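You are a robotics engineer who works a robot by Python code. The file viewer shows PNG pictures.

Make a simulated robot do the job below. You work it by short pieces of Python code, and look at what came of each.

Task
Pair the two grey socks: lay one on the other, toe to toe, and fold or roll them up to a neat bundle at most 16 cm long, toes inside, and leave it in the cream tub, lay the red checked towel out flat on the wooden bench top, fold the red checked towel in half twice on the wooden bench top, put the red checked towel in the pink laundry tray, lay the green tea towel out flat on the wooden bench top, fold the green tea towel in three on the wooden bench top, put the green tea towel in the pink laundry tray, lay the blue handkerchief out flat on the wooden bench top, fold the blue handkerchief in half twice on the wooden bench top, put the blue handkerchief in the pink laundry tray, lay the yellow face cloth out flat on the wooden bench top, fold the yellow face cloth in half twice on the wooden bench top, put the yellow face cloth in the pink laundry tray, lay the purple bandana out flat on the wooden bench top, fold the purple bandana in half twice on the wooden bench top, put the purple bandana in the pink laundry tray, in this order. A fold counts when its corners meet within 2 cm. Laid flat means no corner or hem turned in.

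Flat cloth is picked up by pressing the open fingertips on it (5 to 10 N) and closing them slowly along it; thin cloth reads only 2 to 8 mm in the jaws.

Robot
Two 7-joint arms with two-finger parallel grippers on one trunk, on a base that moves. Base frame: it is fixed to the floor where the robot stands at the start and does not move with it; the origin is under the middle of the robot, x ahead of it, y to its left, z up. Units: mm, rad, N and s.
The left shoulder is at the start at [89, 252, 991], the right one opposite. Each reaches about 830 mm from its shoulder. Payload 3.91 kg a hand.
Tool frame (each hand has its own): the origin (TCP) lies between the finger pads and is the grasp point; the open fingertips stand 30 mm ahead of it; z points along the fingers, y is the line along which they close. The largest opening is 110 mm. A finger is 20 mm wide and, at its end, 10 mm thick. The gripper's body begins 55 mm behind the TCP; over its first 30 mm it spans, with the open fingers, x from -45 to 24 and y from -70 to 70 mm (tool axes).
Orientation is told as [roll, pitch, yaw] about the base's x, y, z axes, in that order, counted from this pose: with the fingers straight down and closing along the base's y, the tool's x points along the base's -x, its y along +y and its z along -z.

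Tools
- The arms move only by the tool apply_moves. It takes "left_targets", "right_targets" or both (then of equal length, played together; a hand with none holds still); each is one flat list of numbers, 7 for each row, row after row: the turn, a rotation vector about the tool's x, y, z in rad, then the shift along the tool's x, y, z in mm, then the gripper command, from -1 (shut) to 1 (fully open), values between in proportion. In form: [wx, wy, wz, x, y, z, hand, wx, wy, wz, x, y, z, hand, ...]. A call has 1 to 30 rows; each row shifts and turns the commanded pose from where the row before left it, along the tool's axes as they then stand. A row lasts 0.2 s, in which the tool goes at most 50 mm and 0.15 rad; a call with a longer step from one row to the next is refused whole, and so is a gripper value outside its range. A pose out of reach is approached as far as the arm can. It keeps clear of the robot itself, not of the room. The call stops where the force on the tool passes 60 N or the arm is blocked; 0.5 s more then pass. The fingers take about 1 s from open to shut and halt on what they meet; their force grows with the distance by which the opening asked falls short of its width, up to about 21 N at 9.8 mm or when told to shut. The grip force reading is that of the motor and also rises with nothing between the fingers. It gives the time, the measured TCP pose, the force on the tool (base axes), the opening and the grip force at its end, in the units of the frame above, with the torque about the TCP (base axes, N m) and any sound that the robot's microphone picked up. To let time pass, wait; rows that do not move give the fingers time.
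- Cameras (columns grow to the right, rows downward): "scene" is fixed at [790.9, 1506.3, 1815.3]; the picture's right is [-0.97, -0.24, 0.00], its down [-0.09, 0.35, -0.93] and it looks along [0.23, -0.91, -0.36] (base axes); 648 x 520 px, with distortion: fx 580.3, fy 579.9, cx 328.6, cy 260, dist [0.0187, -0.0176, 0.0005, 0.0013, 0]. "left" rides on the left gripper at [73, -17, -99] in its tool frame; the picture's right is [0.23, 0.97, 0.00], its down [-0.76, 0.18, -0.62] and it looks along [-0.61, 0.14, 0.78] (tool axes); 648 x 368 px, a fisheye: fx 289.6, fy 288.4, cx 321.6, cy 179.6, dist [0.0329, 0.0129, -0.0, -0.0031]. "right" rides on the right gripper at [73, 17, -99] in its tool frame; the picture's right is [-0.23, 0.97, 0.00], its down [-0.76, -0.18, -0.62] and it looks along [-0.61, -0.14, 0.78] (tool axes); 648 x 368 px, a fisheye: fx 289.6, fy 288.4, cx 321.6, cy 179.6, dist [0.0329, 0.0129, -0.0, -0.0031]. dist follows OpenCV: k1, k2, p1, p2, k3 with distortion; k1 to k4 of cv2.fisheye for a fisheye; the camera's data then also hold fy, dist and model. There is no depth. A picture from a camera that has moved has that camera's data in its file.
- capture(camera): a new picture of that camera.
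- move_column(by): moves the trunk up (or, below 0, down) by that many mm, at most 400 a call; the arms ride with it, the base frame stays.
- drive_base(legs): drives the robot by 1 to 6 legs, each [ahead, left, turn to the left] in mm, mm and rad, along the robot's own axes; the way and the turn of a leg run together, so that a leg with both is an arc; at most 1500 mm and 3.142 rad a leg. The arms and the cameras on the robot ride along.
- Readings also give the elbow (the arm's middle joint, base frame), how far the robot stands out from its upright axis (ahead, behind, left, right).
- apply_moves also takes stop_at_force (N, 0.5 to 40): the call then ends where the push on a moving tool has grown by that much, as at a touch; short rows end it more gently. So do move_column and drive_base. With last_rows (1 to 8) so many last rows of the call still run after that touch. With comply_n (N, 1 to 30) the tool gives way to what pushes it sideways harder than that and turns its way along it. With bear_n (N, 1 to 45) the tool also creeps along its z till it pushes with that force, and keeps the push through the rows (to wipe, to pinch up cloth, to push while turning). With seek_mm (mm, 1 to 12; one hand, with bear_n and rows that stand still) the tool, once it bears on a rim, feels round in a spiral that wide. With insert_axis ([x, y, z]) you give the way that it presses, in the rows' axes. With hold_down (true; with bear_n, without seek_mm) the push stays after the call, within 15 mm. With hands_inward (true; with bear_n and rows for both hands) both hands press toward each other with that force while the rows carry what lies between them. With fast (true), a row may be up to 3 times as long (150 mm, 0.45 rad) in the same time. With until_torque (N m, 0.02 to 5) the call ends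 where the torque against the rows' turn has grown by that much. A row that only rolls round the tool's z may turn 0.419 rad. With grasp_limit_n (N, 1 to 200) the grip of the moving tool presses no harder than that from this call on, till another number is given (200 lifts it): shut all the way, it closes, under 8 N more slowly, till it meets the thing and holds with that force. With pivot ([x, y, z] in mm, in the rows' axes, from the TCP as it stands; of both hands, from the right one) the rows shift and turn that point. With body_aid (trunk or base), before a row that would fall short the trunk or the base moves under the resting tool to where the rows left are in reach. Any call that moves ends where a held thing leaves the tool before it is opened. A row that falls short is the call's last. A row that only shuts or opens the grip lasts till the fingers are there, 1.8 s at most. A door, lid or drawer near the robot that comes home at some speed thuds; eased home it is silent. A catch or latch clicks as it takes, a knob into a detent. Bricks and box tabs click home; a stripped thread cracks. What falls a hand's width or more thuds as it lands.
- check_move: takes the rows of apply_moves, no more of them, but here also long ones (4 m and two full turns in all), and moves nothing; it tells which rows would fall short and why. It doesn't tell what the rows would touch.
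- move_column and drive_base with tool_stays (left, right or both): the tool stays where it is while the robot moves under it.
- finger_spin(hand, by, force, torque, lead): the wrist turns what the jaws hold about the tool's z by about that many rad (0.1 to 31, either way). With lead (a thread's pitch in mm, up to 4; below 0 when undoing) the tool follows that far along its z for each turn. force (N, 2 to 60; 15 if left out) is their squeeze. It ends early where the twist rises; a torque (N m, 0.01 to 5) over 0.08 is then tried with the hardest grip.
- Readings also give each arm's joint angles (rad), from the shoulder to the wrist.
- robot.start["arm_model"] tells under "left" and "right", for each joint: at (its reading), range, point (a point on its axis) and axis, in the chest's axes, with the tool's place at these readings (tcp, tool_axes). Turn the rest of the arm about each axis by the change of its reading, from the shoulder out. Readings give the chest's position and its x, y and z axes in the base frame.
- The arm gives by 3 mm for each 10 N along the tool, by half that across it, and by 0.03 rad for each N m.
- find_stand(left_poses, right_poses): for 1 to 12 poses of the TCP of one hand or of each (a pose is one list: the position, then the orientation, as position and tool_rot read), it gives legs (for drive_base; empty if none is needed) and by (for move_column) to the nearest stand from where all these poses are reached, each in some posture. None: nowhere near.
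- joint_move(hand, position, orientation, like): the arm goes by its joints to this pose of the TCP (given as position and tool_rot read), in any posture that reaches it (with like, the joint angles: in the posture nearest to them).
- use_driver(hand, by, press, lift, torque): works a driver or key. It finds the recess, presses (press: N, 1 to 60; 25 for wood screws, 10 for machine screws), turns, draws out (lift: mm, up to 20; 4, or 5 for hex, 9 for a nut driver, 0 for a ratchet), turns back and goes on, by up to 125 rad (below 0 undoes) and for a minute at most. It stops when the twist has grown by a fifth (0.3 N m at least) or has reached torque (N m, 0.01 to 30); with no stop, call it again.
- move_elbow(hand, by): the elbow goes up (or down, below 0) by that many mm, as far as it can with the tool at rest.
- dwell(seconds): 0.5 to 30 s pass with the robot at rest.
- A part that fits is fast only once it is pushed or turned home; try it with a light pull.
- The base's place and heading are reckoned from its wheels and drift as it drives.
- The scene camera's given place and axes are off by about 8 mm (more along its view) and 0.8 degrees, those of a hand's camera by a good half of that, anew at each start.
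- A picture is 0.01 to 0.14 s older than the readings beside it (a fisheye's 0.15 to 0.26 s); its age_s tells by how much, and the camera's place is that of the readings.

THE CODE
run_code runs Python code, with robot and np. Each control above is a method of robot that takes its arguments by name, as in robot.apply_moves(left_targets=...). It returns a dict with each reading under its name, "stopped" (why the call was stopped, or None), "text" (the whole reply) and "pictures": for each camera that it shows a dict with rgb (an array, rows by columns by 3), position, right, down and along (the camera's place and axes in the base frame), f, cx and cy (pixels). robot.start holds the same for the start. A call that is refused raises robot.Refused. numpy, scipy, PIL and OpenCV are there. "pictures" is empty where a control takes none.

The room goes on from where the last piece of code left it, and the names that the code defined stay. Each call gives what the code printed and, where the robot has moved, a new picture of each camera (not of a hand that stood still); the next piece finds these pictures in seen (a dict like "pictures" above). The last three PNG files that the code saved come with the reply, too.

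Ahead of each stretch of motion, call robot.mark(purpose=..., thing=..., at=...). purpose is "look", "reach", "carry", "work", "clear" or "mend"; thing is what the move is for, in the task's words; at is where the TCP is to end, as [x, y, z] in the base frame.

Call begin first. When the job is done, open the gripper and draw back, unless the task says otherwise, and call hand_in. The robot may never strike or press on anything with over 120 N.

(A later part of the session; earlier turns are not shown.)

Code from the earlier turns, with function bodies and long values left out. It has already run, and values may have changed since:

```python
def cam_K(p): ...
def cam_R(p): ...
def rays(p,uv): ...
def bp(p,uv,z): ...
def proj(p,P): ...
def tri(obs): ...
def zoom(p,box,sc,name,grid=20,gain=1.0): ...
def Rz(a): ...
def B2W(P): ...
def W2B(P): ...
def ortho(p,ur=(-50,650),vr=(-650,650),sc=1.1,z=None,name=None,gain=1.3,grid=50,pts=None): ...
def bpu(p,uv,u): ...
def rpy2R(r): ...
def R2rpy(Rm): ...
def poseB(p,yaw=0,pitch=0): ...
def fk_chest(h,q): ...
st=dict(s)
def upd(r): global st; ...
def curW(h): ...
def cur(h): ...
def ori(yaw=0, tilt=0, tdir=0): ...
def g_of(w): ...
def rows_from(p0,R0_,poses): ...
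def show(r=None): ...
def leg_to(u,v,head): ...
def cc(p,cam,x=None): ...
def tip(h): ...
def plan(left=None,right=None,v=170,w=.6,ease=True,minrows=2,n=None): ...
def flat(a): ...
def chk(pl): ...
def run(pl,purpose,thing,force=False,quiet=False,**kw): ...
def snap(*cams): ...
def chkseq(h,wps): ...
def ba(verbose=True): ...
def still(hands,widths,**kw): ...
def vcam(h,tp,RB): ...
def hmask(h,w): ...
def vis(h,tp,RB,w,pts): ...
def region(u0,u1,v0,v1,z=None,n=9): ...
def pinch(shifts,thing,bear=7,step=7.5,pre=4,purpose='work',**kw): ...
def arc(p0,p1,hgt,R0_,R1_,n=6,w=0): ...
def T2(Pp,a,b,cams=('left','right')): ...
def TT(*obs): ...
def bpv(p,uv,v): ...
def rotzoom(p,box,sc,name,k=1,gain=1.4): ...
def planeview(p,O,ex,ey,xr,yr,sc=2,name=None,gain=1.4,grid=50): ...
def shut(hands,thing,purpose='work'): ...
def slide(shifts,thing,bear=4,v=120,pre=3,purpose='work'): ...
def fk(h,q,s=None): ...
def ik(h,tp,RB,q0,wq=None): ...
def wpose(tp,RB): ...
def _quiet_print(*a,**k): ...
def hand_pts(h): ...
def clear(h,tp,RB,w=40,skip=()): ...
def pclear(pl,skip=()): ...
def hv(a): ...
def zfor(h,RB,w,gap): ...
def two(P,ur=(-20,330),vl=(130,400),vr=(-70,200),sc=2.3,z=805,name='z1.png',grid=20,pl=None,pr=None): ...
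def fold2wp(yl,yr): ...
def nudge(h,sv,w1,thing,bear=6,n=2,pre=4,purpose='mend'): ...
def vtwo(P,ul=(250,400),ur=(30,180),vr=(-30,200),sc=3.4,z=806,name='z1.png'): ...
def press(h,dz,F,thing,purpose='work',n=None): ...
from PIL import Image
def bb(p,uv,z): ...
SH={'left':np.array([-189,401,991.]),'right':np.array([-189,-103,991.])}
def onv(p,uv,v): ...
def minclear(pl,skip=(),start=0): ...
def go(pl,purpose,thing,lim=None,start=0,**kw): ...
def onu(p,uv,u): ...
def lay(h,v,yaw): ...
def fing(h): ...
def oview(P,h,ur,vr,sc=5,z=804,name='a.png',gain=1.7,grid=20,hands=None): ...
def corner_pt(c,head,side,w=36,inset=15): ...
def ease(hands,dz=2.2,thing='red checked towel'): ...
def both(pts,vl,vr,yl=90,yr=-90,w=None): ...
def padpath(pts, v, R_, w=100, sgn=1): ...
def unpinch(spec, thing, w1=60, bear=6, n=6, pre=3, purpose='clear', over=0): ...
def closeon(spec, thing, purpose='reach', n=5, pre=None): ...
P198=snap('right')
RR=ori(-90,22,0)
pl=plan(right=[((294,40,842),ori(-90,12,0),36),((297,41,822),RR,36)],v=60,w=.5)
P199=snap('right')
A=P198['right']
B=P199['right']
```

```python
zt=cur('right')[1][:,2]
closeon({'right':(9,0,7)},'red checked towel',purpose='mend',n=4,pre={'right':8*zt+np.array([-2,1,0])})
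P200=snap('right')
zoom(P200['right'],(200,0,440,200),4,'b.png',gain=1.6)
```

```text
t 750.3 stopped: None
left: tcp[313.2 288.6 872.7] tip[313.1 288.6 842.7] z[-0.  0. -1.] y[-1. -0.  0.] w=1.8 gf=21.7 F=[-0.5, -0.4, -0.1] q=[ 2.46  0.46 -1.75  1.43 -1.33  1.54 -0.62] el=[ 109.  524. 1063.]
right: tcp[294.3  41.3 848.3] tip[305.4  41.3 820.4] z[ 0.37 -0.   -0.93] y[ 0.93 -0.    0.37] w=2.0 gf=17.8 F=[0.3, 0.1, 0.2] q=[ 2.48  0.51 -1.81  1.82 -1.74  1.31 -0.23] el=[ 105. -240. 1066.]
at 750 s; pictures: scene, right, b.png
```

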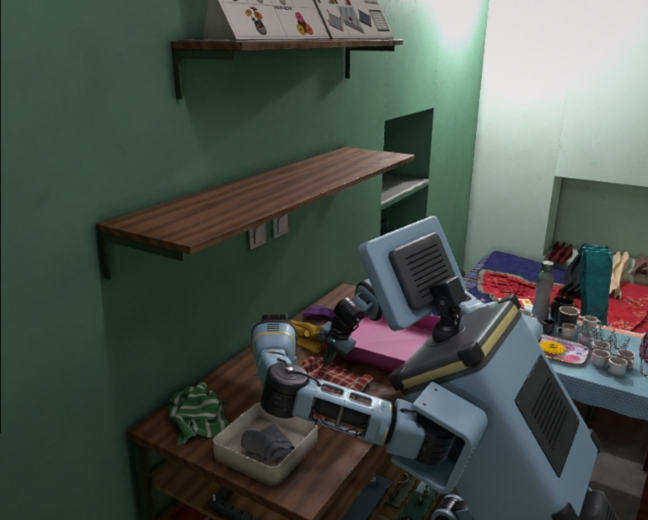

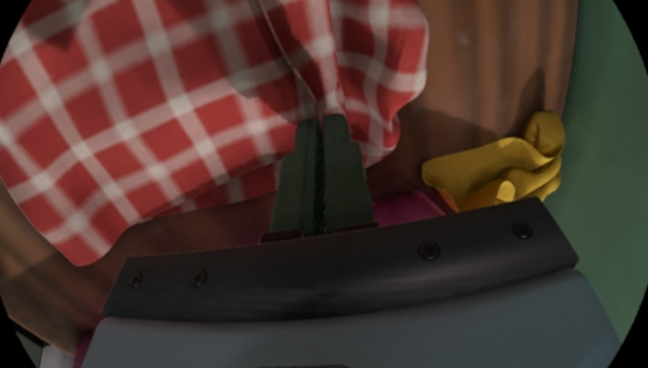

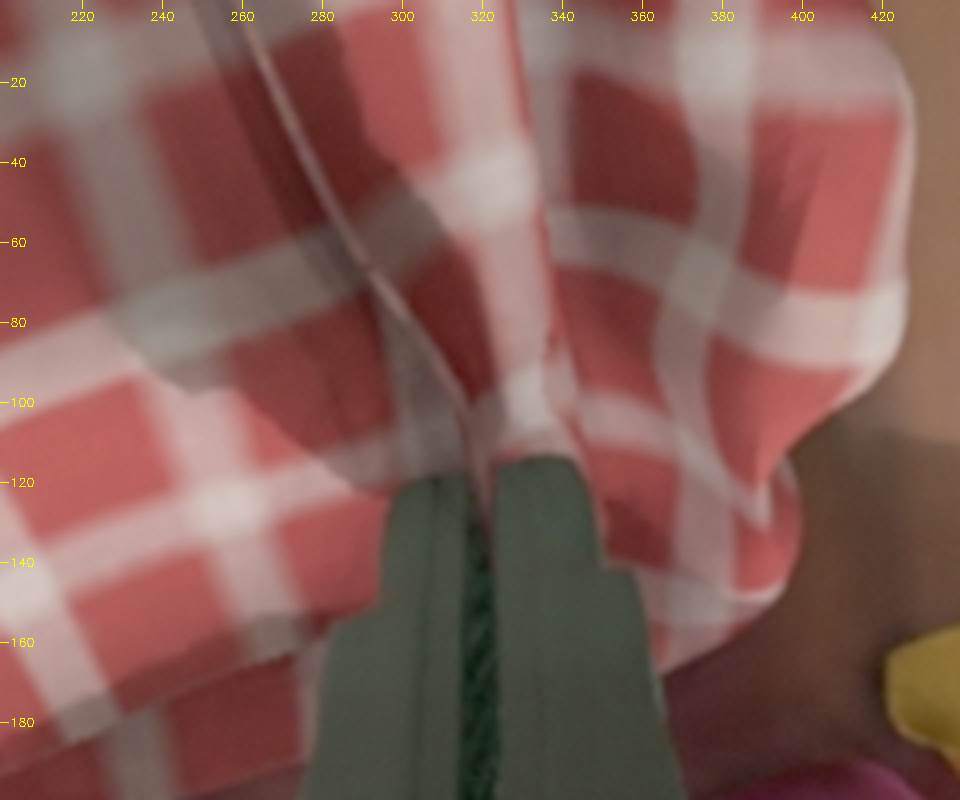

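```python
print(st['robot x, y, heading'],st['chest position'],st['trunk travel left (down, up)'],st['stands out'])
pl=plan(left=[((290,300,900),ori(90,8,0),None),((215,308,1040),ori(90,15,0),None)],right=[((285,45,890),ori(-90,18,0),None),((215,48,1040),ori(-90,15,0),None)],v=170,w=.5)
go(pl,'mend','red checked towel')
P201=snap()
ortho(cc(P201['left'],'left'),(100,450),(170,350),2.8,z=804,name='a.png',gain=1.7);
ortho(cc(P201['right'],'right'),(100,450),(-40,140),2.8,z=804,name='b.png',gain=1.7);
zoom(P201['scene'],(260,310,390,440),7,'c.png',gain=1.5)
```

```text
[673.2, 213.1, -0.292] [744.3, 189.1, 1003.6] [-250.0, 264.0] [650.0, 321.0, 445.0, 457.0]
{'l.reach': 514, 'l.ftip': 48.5, 'l.tub': 44, 'r.reach': 460, 'r.ftip': 24.5, 'r.trayL': 48}
rows 9
t 752.6 stopped: None
left: tcp[ 205.1  309.2 1069. ] tip[ 212.8  309.2 1040. ] z[ 0.26  0.   -0.97] y[-0.97  0.   -0.26] w=1.8 gf=21.1 F=[0.0, -0.4, -0.3] q=[ 2.8   0.65 -1.52  1.8  -1.24  1.75 -0.38] el=[  41.  577. 1153.]
right: tcp[ 208.1   49.9 1069. ] tip[ 216.    49.9 1040.1] z[ 0.26 -0.   -0.96] y[0.96 0.   0.26] w=2.0 gf=17.9 F=[-0.6, 1.2, 0.3] q=[ 2.79  0.49 -1.5   1.73 -1.25  1.74 -0.29] el=[  64. -233. 1164.]
at 753 s; pictures: scene, right, left, a.png, b.png, c.png
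```

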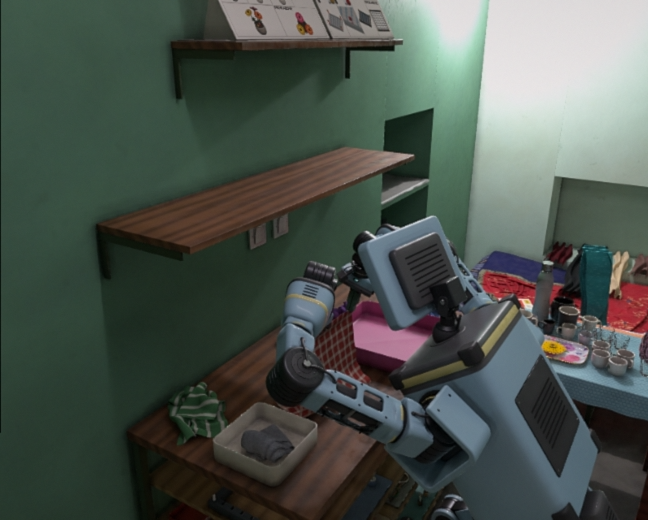

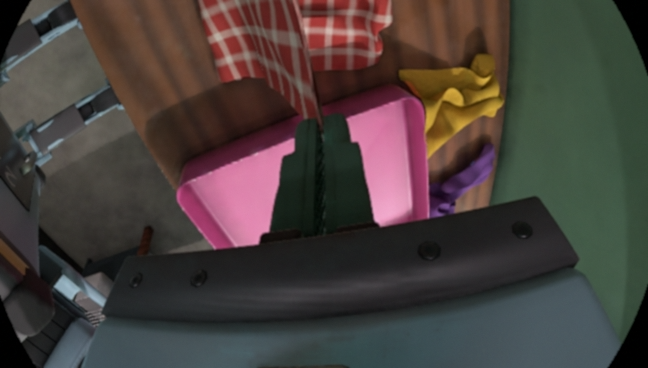

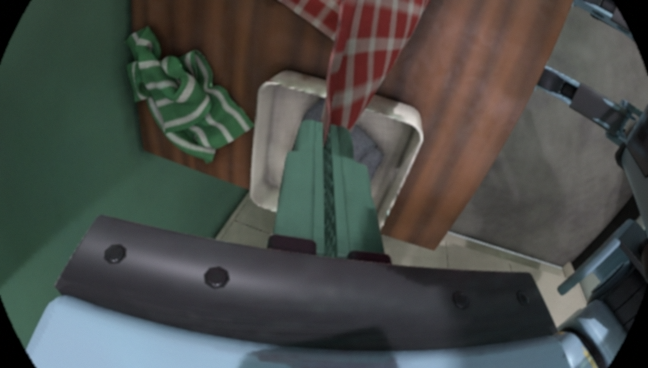

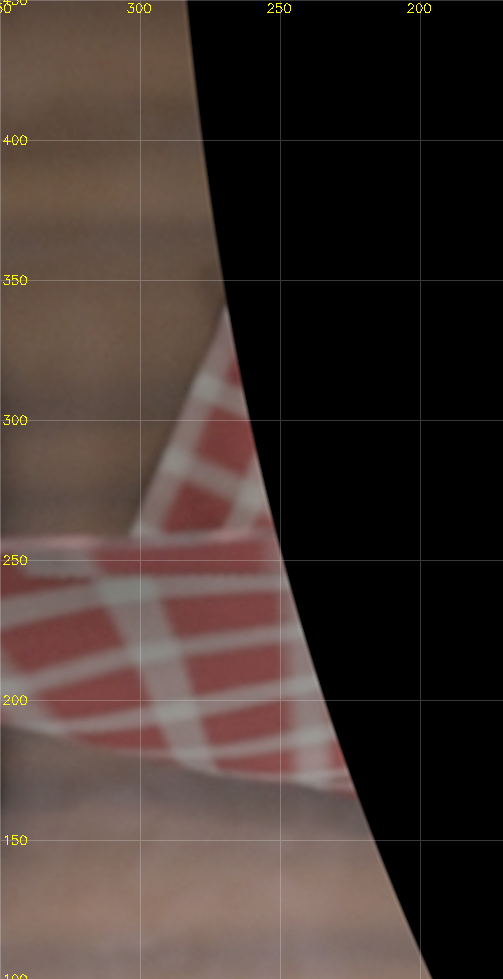

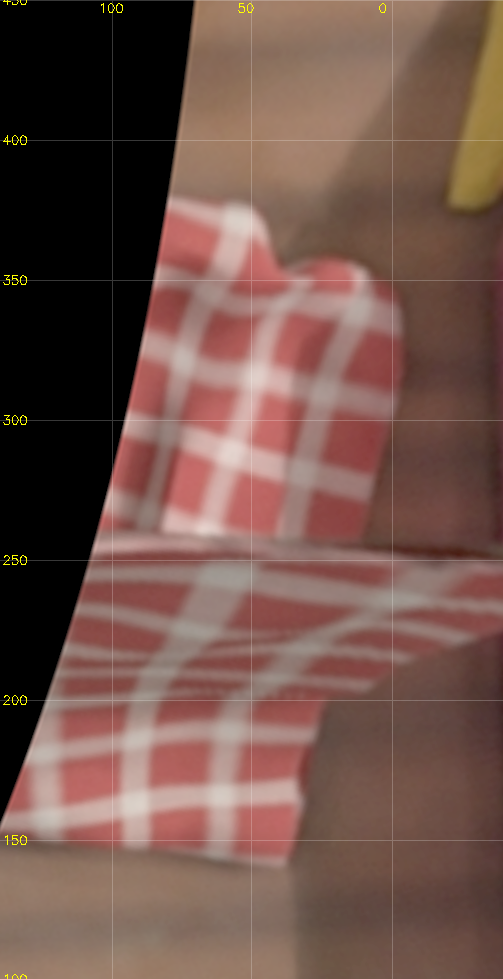

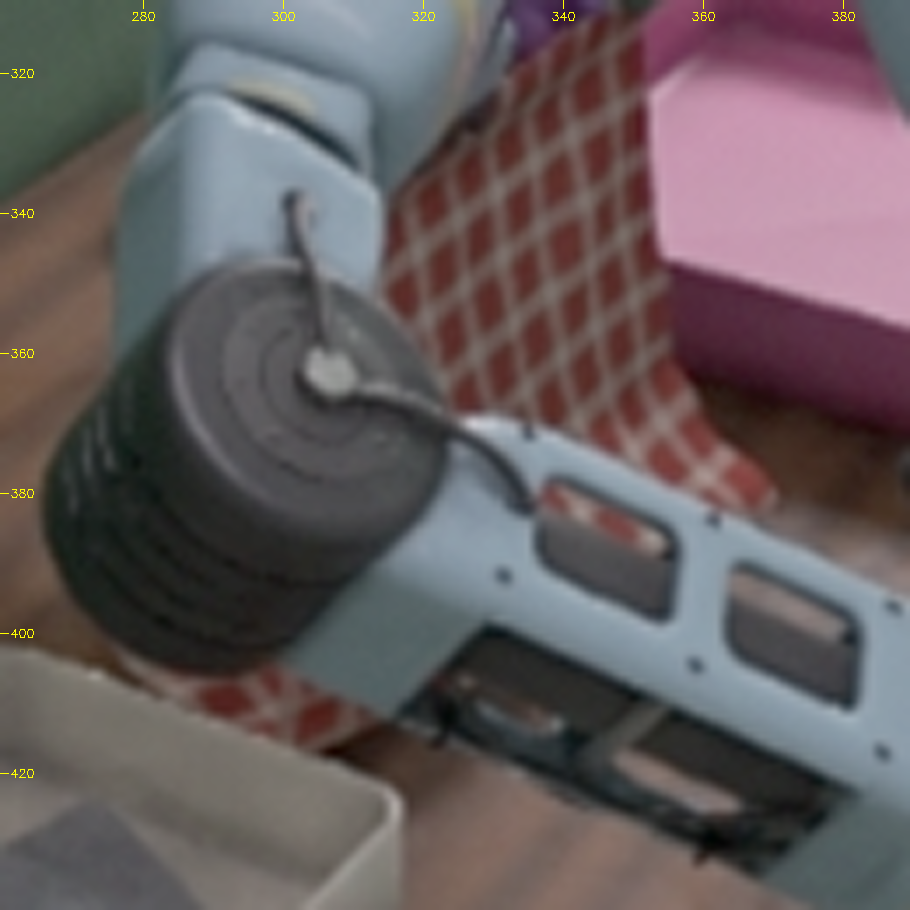

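```python
BASE0=np.array(st['robot x, y, heading'],float)
SH0={'left':np.array([-189,401,991.]),'right':np.array([-189,-103,991.])}
def setSH():
    global SH
    b=np.array(st['robot x, y, heading'],float)
    d=W2B(np.array([b[0],b[1],0]))-W2B(np.array([BASE0[0],BASE0[1],0]));dz=st['chest position'][2]-1003.6
    SH={h:SH0[h]+[d[0],d[1],dz] for h in SH0};print('base offset',d[:2].round(1),'heading',round(b[2]-BASE0[2],3),'dz',round(dz))
def drive(legs,purpose,thing,**kw):
    h='left';b=st['robot x, y, heading'];c,s=np.cos(b[2]),np.sin(b[2]);L=np.sum(np.array(legs,float),0)
    at=curW(h)[0]+(0 if kw.get('tool_stays') else np.array([c*L[0]-s*L[1],s*L[0]+c*L[1],0]))
    robot.mark(purpose=purpose,thing=thing,at=flat(at));r=upd(robot.drive_base(legs=legs,**kw));setSH();show();return r
pl=plan(**both([(290,1170,55),(345,1310,89)],309,47),v=190,w=.6)
go(pl,'mend','red checked towel',quiet=True)
drive([[-400,0,0]],'mend','red checked towel')
P202=snap()
zoom(P202['scene'],(280,200,520,500),3.4,'c.png',gain=1.5)
```

```text
{'l.reach': 459, 'l.shelf': 42, 'r.reach': 474, 'r.shelf': 42}
base offset [-390.9   -5.2] heading 0.009 dz 0
t 759.2 stopped: None
left: tcp[ -79.   314.3 1309.3] tip[ -49.   314.4 1308.9] z[ 1.    0.   -0.01] y[-0.01  0.   -1.  ] w=1.8 gf=21.0 F=[-1.0, -3.4, -1.0] q=[ 2.69  0.58 -1.17  1.74 -2.45  1.44 -0.55] el=[-338.  560. 1140.]
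right: tcp[ -79.4   50.8 1308.9] tip[ -49.4   51.1 1308.5] z[ 1.    0.01 -0.01] y[ 0.01 -0.    1.  ] w=2.0 gf=18.1 F=[1.2, 3.2, 0.4] q=[ 2.73  0.44 -1.22  1.67 -2.48  1.49 -0.47] el=[-318. -217. 1162.]
at 760 s; pictures: scene, right, left, c.png
```

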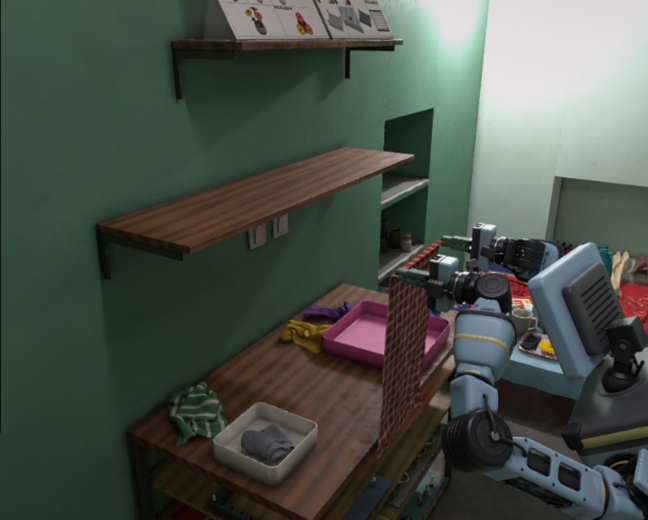

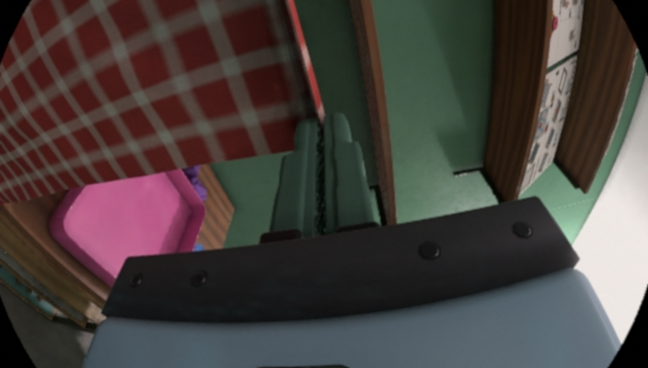

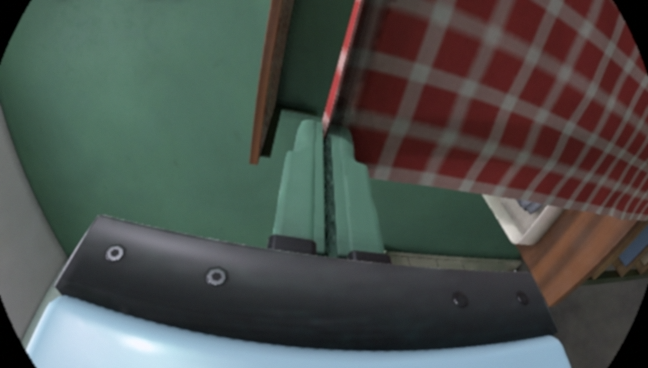

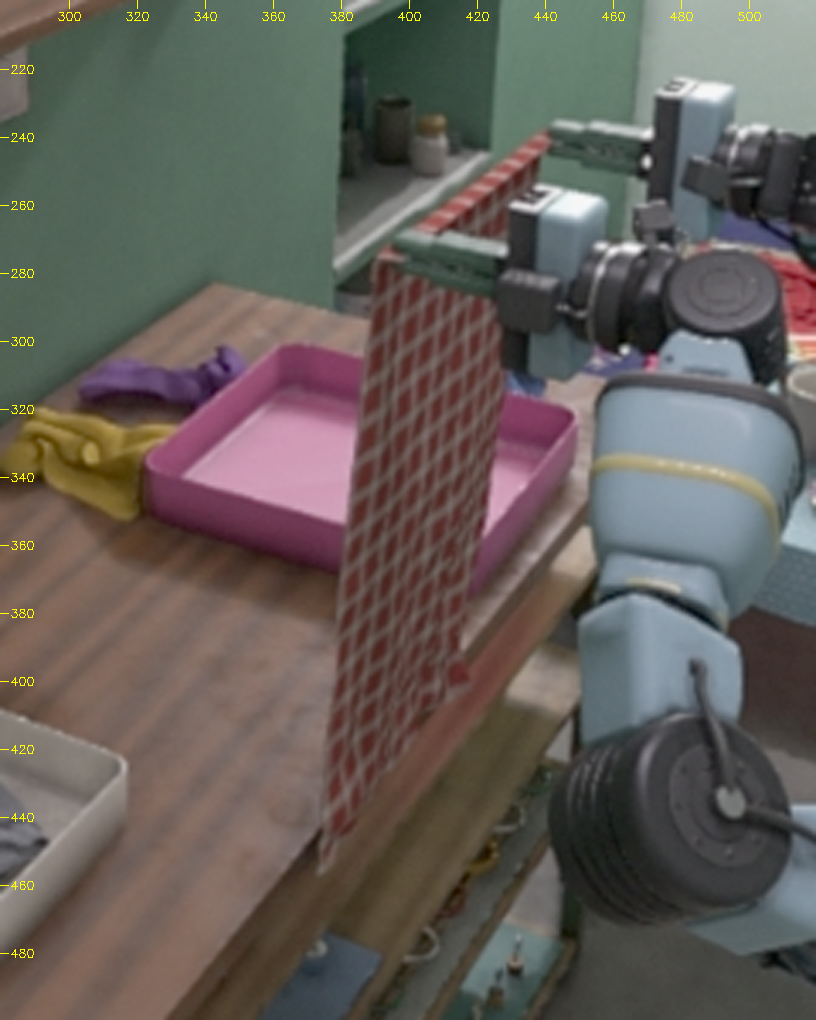

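```python
pl=plan(**both([(-35,1180,62),(-30,1035,30)],309,49),v=200,w=.6)
go(pl,'work','red checked towel',quiet=True)
drive([[390,3,-0.009]],'work','red checked towel')
P203=snap()
zoom(P203['scene'],(260,310,440,470),5.5,'c.png',gain=1.5)
```

```text
{'l.reach': 506, 'r.reach': 522}
base offset [-4.4  3.1] heading 0.014 dz -1
t 769.1 stopped: None
left: tcp[ 345.   319.3 1061.4] tip[ 360.1  319.2 1035.5] z[ 0.5  -0.   -0.86] y[-0.86 -0.   -0.5 ] w=1.8 gf=20.7 F=[-1.4, -0.6, -0.1] q=[ 2.44  0.48 -1.2   1.48 -1.84  1.77 -0.65] el=[  97.  538. 1075.]
right: tcp[ 347.9   55.4 1062.4] tip[ 362.9   55.5 1036.4] z[ 0.5   0.   -0.87] y[0.87 0.01 0.5 ] w=2.0 gf=17.5 F=[0.5, 0.7, 1.0] q=[ 2.45  0.36 -1.21  1.43 -1.87  1.79 -0.58] el=[ 122. -183. 1082.]
at 770 s; pictures: scene, right, left, c.png
```

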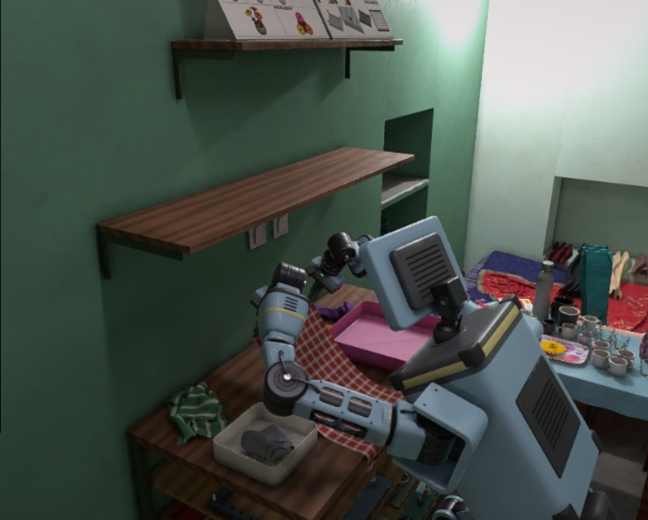

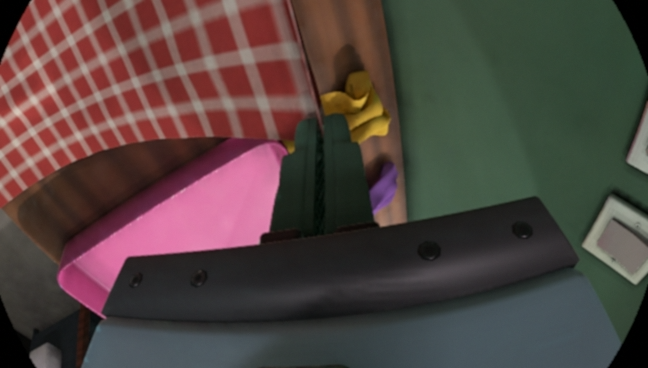

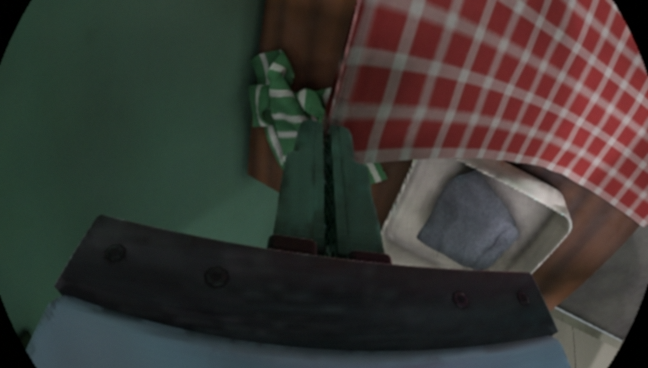

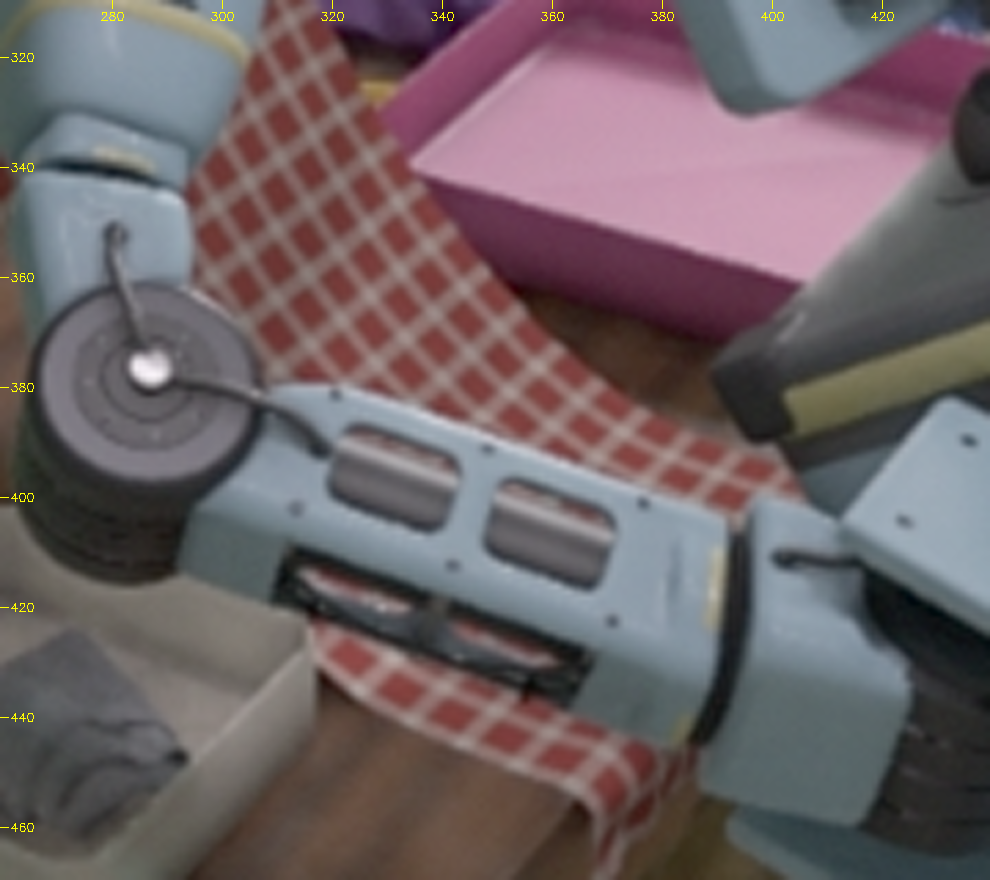

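```python
pl=plan(left=[((440,310,965),ori(90,31,0),None),((505,302,880),ori(90,33,0),None),((548,298,818),ori(90,38,0),None)],
        right=[((442,48,965),ori(-90,31,0),None),((505,40,880),ori(-90,33,0),None),((548,36,818),ori(-90,38,0),None)],v=130,w=.5)
go(pl,'work','red checked towel')
P204=snap()
zoom(P204['scene'],(220,330,440,480),4.6,'c.png',gain=1.5)
ortho(cc(P204['left'],'left'),(0,600),(150,400),1.7,z=802,name='a.png',gain=1.7);
ortho(cc(P204['right'],'right'),(0,600),(-50,200),1.7,z=802,name='b.png',gain=1.7);
```

```text
{'l.reach': 615, 'l.bench': 41, 'l.ftip': 10.8, 'l.wall': 52, 'r.bench': 41, 'r.wall': 52, 'r.reach': 620, 'r.ftip': 10.8, 'r.trayL': 48, 'r.trayF': 46}
rows 13
t 773.3 stopped: None
left: tcp[528.9 298.4 841.3] tip[547.3 298.5 817.7] z[ 0.62  0.   -0.79] y[-0.79 -0.   -0.62] w=1.8 gf=21.2 F=[-0.7, -0.3, 0.4] q=[ 2.13  0.15 -1.37  0.73 -2.13  1.09 -0.94] el=[135. 430. 976.]
right: tcp[530.   35.7 841.9] tip[548.4  35.7 818.2] z[ 0.61 -0.   -0.79] y[0.79 0.   0.61] w=2.0 gf=17.7 F=[-0.8, 0.2, -0.3] q=[ 2.13  0.15 -1.38  0.75 -2.15  1.11 -0.89] el=[ 143. -113.  975.]
at 773 s; pictures: scene, right, left, c.png, a.png, b.png
```

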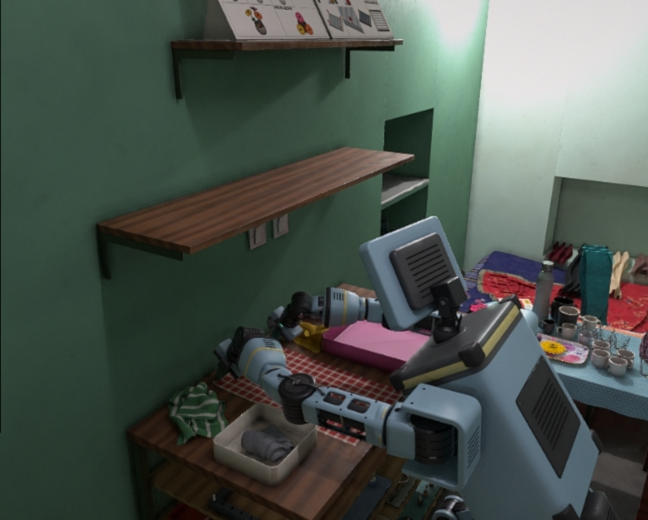

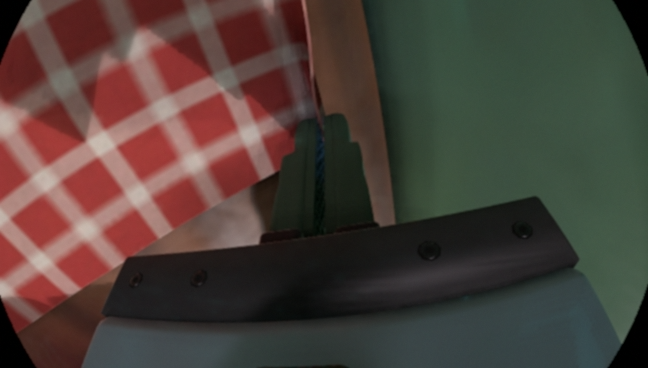

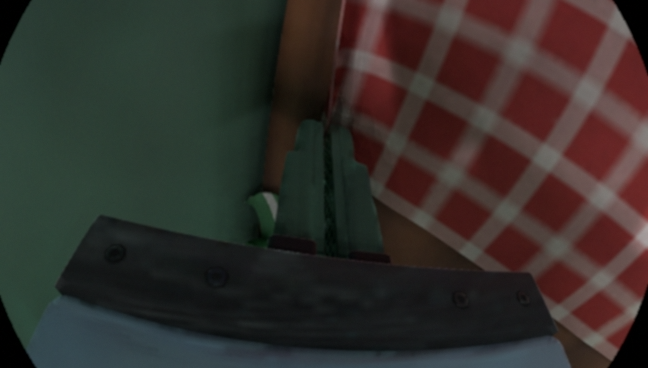

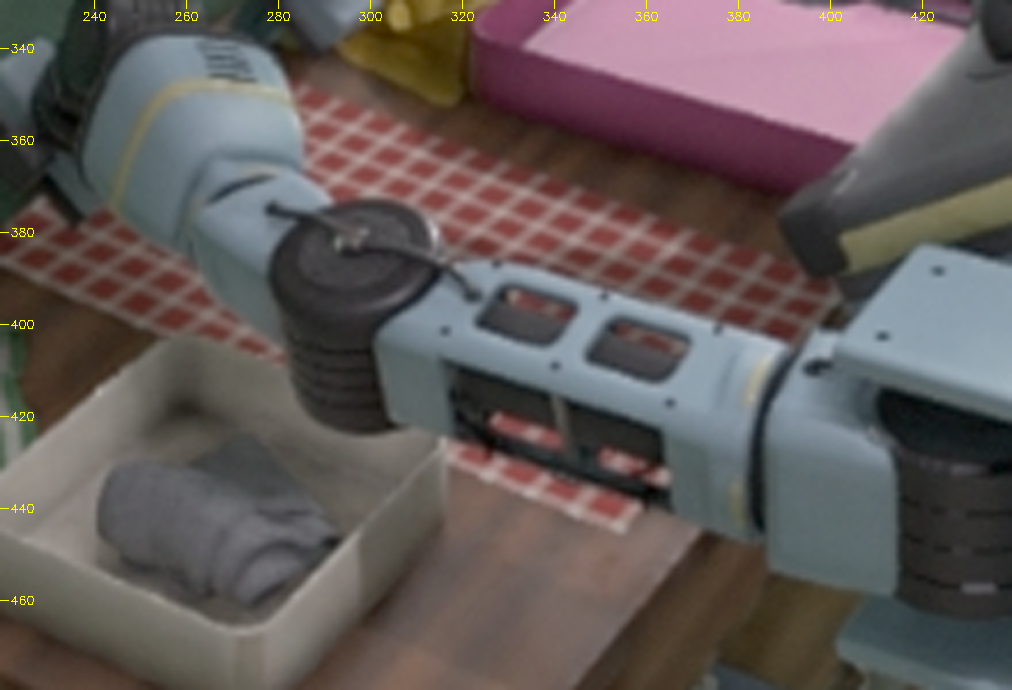

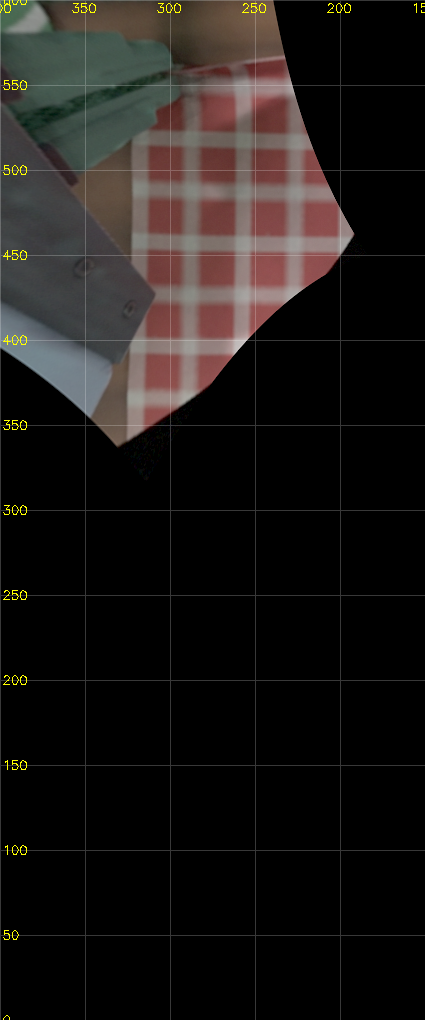

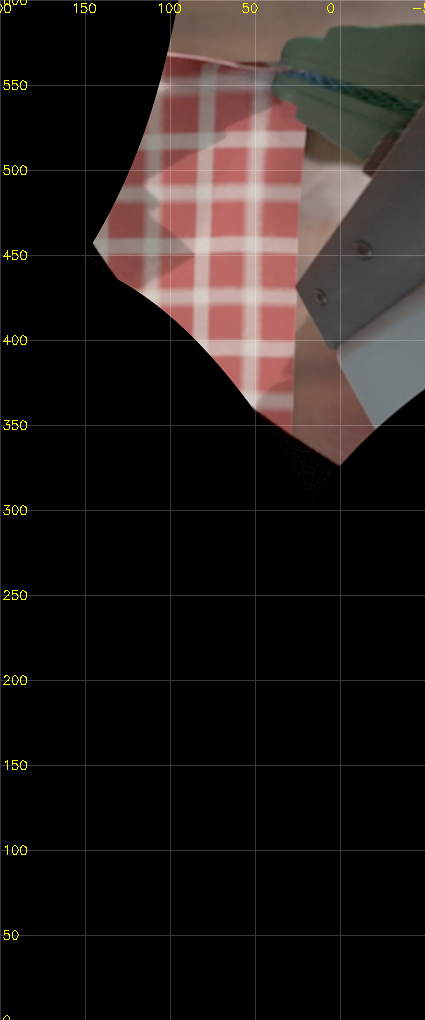

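```python
pl=plan(right=[((548,36,814),None,None),((548,36,814),None,22),((528,38,862),ori(-90,34,0),26),((330,55,905),ori(-90,12,0),30),((95,70,885),ori(-90,0,0),30)],v=230,w=.6)
go(pl,'mend','red checked towel')
P205=snap()
oview(P205,'right',(0,220),(-20,180),4.5,z=803,name='b.png')
zoom(P205['right'],(180,0,440,200),4,'a.png',gain=1.5)
zoom(P205['scene'],(220,320,440,480),4.6,'c.png',gain=1.5)
```

```text
{'r.bench': 37, 'r.wall': 46, 'r.reach': 621, 'r.ftip': 2.3, 'r.trayL': 48, 'r.trayF': 46}
rows 15
t 777.0 stopped: None
left: tcp[529.  298.5 841.4] tip[547.4 298.5 817.8] z[ 0.62  0.   -0.79] y[-0.79 -0.   -0.62] w=1.8 gf=20.6 F=[-0.3, 0.5, -0.2] q=[ 2.13  0.15 -1.37  0.73 -2.13  1.08 -0.94] el=[135. 433. 975.]
right: tcp[ 93.4  70.6 914.5] tip[ 93.6  70.7 884.5] z[ 0.01  0.   -1.  ] y[ 1.   -0.    0.01] w=29.6 gf=0.0 F=[-0.2, -0.6, -0.9] q=[ 2.34  0.52 -1.33  2.2  -1.3   1.74  0.17] el=[ 113. -231. 1041.]
at 777 s; pictures: scene, right, b.png, a.png, c.png
```

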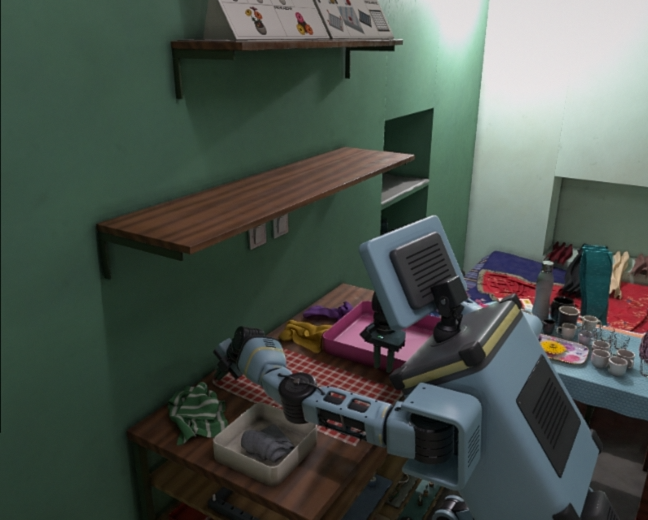

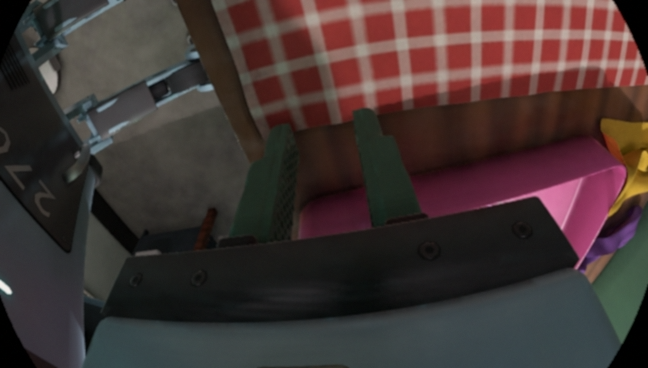

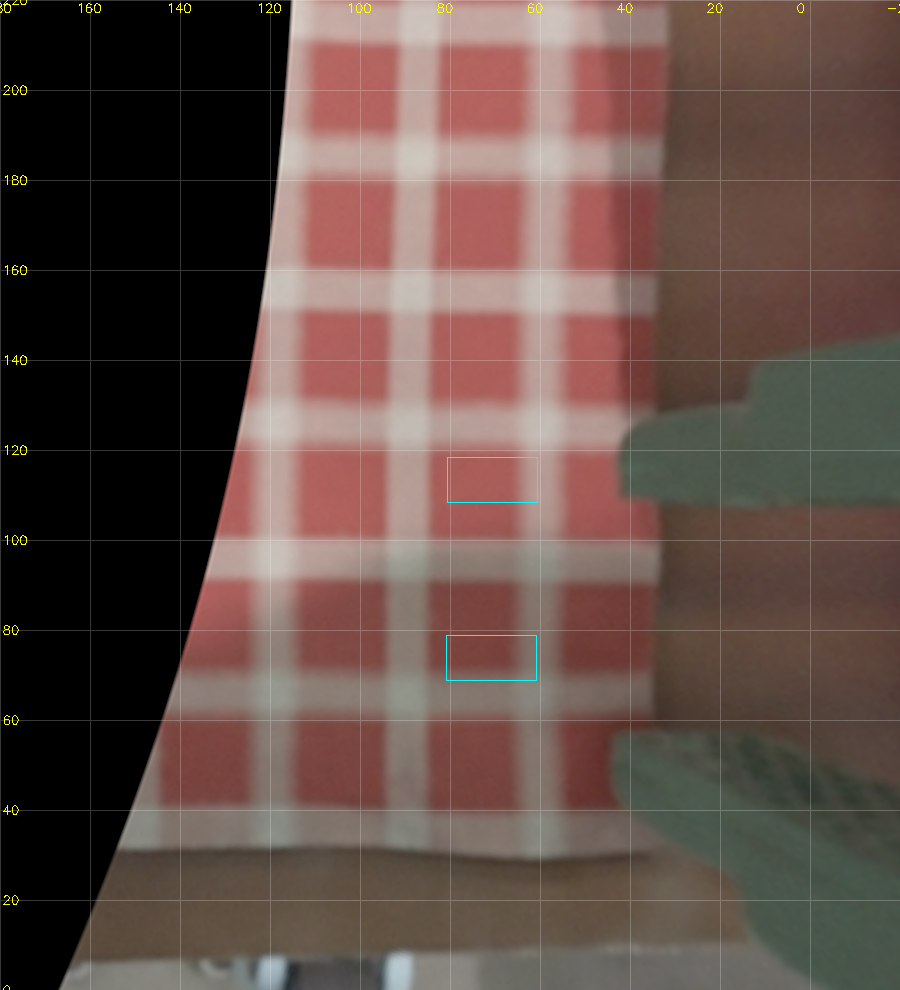

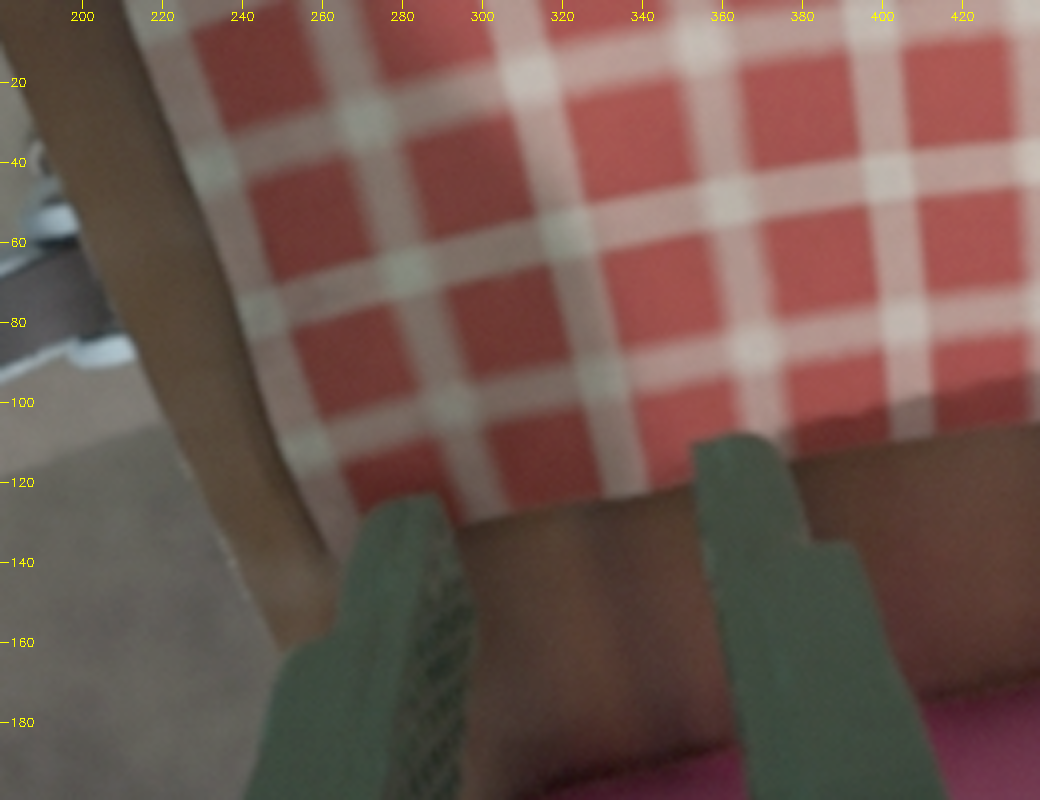

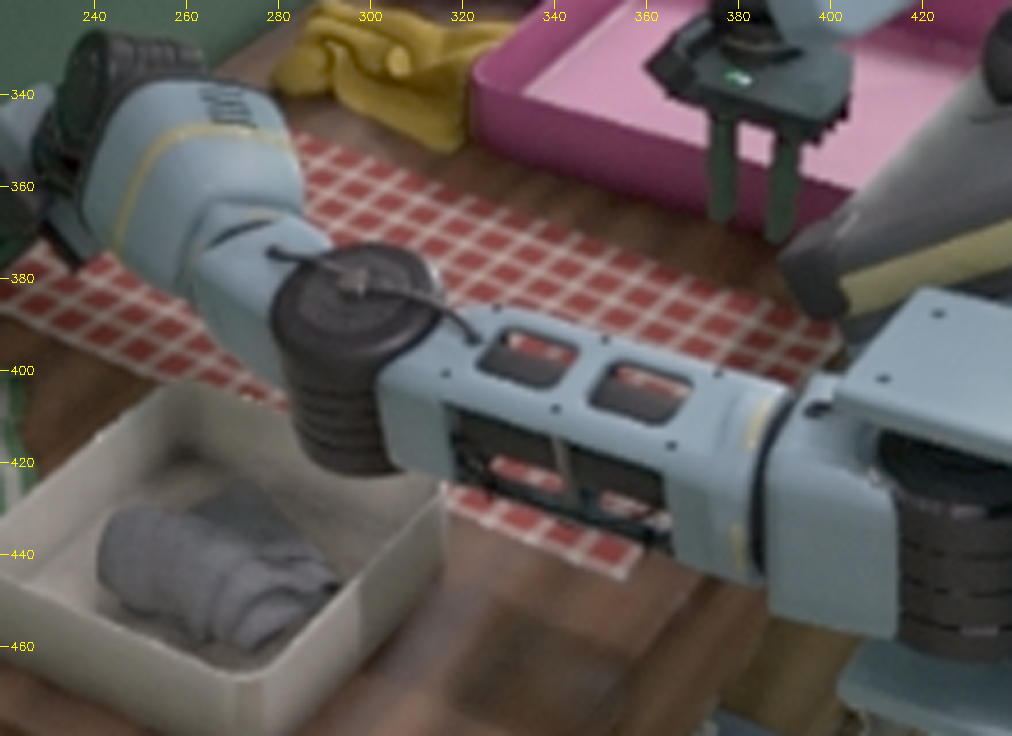

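```python
pl=plan(right=[((330,55,905),ori(-90,12,0),32),((520,42,865),ori(-90,34,0),36)],v=240,w=.6)
go(pl,'reach','red checked towel')
P206=snap('right')
oview(P206,'right',(450,610),(-10,130),6,z=803,name='b.png')
zoom(P206['right'],(200,0,440,200),4,'a.png',gain=1.5)
```

```text
{'r.reach': 609, 'r.ftip': 48.3}
rows 11
t 779.7 stopped: None
left: tcp[528.9 298.4 841.6] tip[547.3 298.5 818. ] z[ 0.62  0.   -0.79] y[-0.79 -0.   -0.62] w=1.8 gf=21.2 F=[0.4, -0.6, 0.3] q=[ 2.12  0.15 -1.37  0.72 -2.13  1.08 -0.94] el=[133. 434. 976.]
right: tcp[504.2  42.4 886.8] tip[520.9  42.4 861.8] z[ 0.55  0.   -0.83] y[ 0.83 -0.    0.55] w=36.4 gf=0.1 F=[0.6, -0.9, -0.2] q=[ 2.25  0.19 -1.48  0.85 -1.98  1.22 -0.84] el=[ 144. -127. 1015.]
at 780 s; pictures: scene, right, b.png, a.png
```

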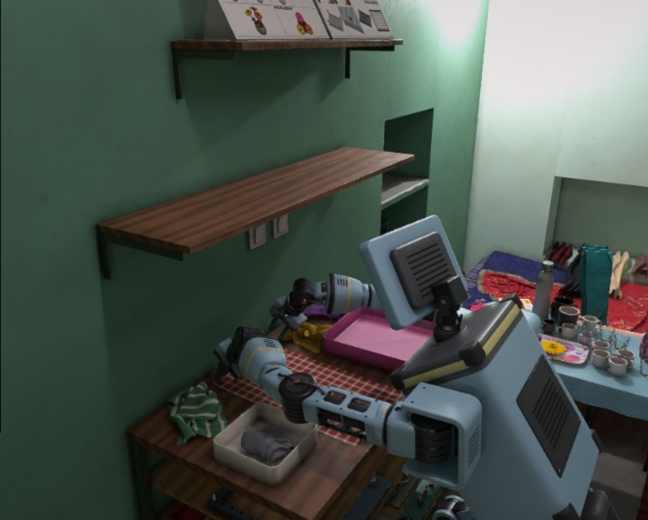

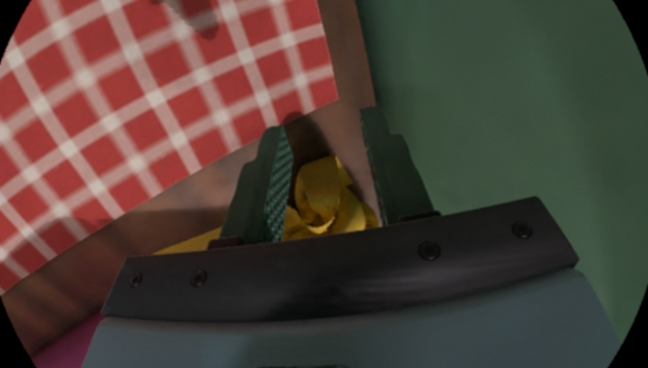

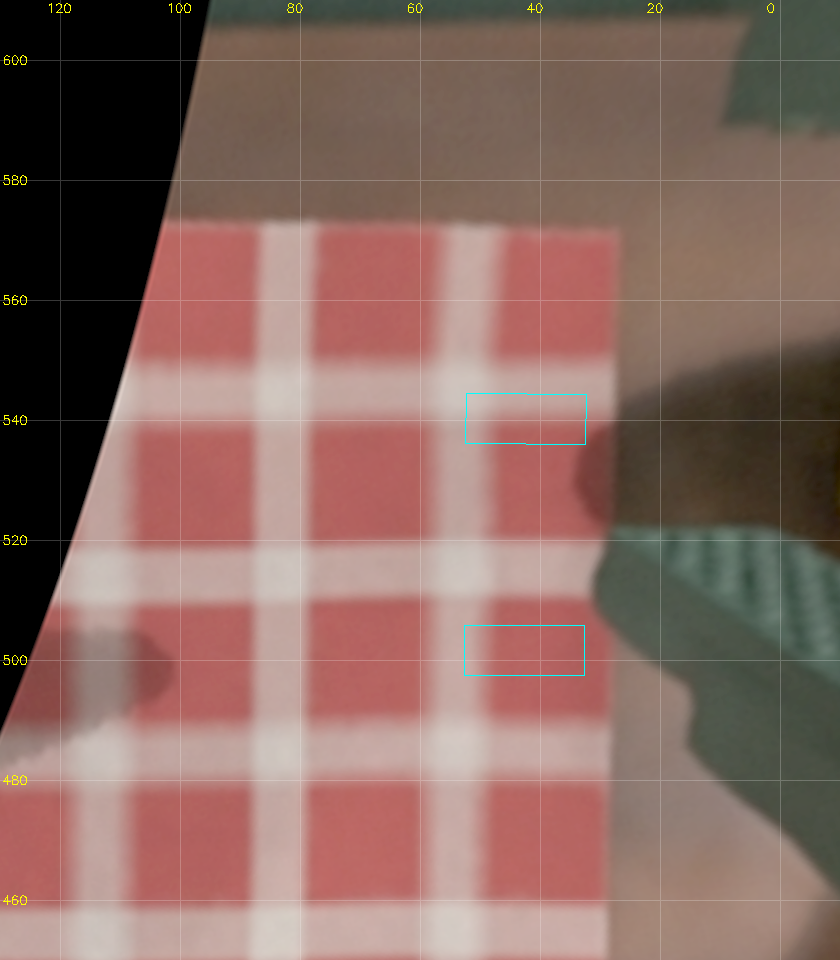

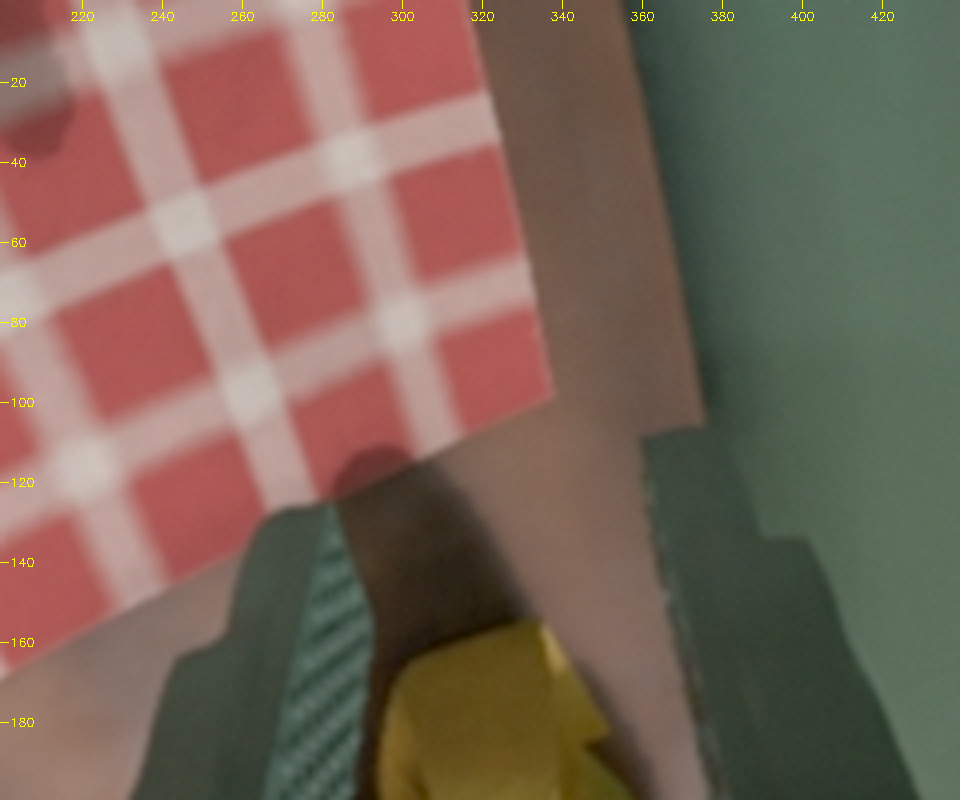

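```python
pl=plan(left=[((548,298,814),None,None),((548,298,814),None,22),((528,298,862),ori(90,34,0),26),((400,300,890),ori(90,12,0),45),((303,305,868),ori(90),54)],
        right=[(None,None,None),(None,None,None),((500,43,868),ori(-90,31,0),38),((400,48,890),ori(-90,12,0),45),((303,55,868),ori(-90),54)],v=210,w=.6)
go(pl,'reach','red checked towel')
P207=snap()
oview(P207,'left',(20,600),(230,370),1.8,z=802,name='a.png',grid=50);oview(P207,'right',(20,600),(-10,130),1.8,z=802,name='b.png',grid=50)
Image.fromarray(np.hstack([np.array(Image.open(n)) for n in('a.png','b.png')])).save('c.png')
oview(P207,'left',(230,370),(250,370),6,z=802,name='a.png');oview(P207,'right',(230,370),(-10,110),6,z=802,name='b.png')
```

```text
{'l.bench': 37, 'l.wall': 45, 'l.tub': 34, 'l.reach': 615, 'l.ftip': 1.6, 'r.reach': 611, 'r.ftip': 45.3, 'r.trayF': 59}
rows 10
t 783.3 stopped: None
left: tcp[302.3 305.6 895.6] tip[302.4 305.6 865.6] z[ 0.  0. -1.] y[-1.  0. -0.] w=54.4 gf=0.1 F=[-1.2, -0.8, 0.6] q=[ 2.28  0.47 -1.4   1.44 -1.53  1.78 -0.6 ] el=[ 112.  535. 1020.]
right: tcp[303.8  55.4 896.3] tip[303.9  55.4 866.3] z[ 0. -0. -1.] y[1. 0. 0.] w=53.4 gf=0.0 F=[1.0, 0.2, -0.3] q=[ 2.29  0.4  -1.41  1.42 -1.52  1.77 -0.52] el=[ 132. -194. 1024.]
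at 783 s; pictures: scene, right, left, c.png, a.png, b.png
```

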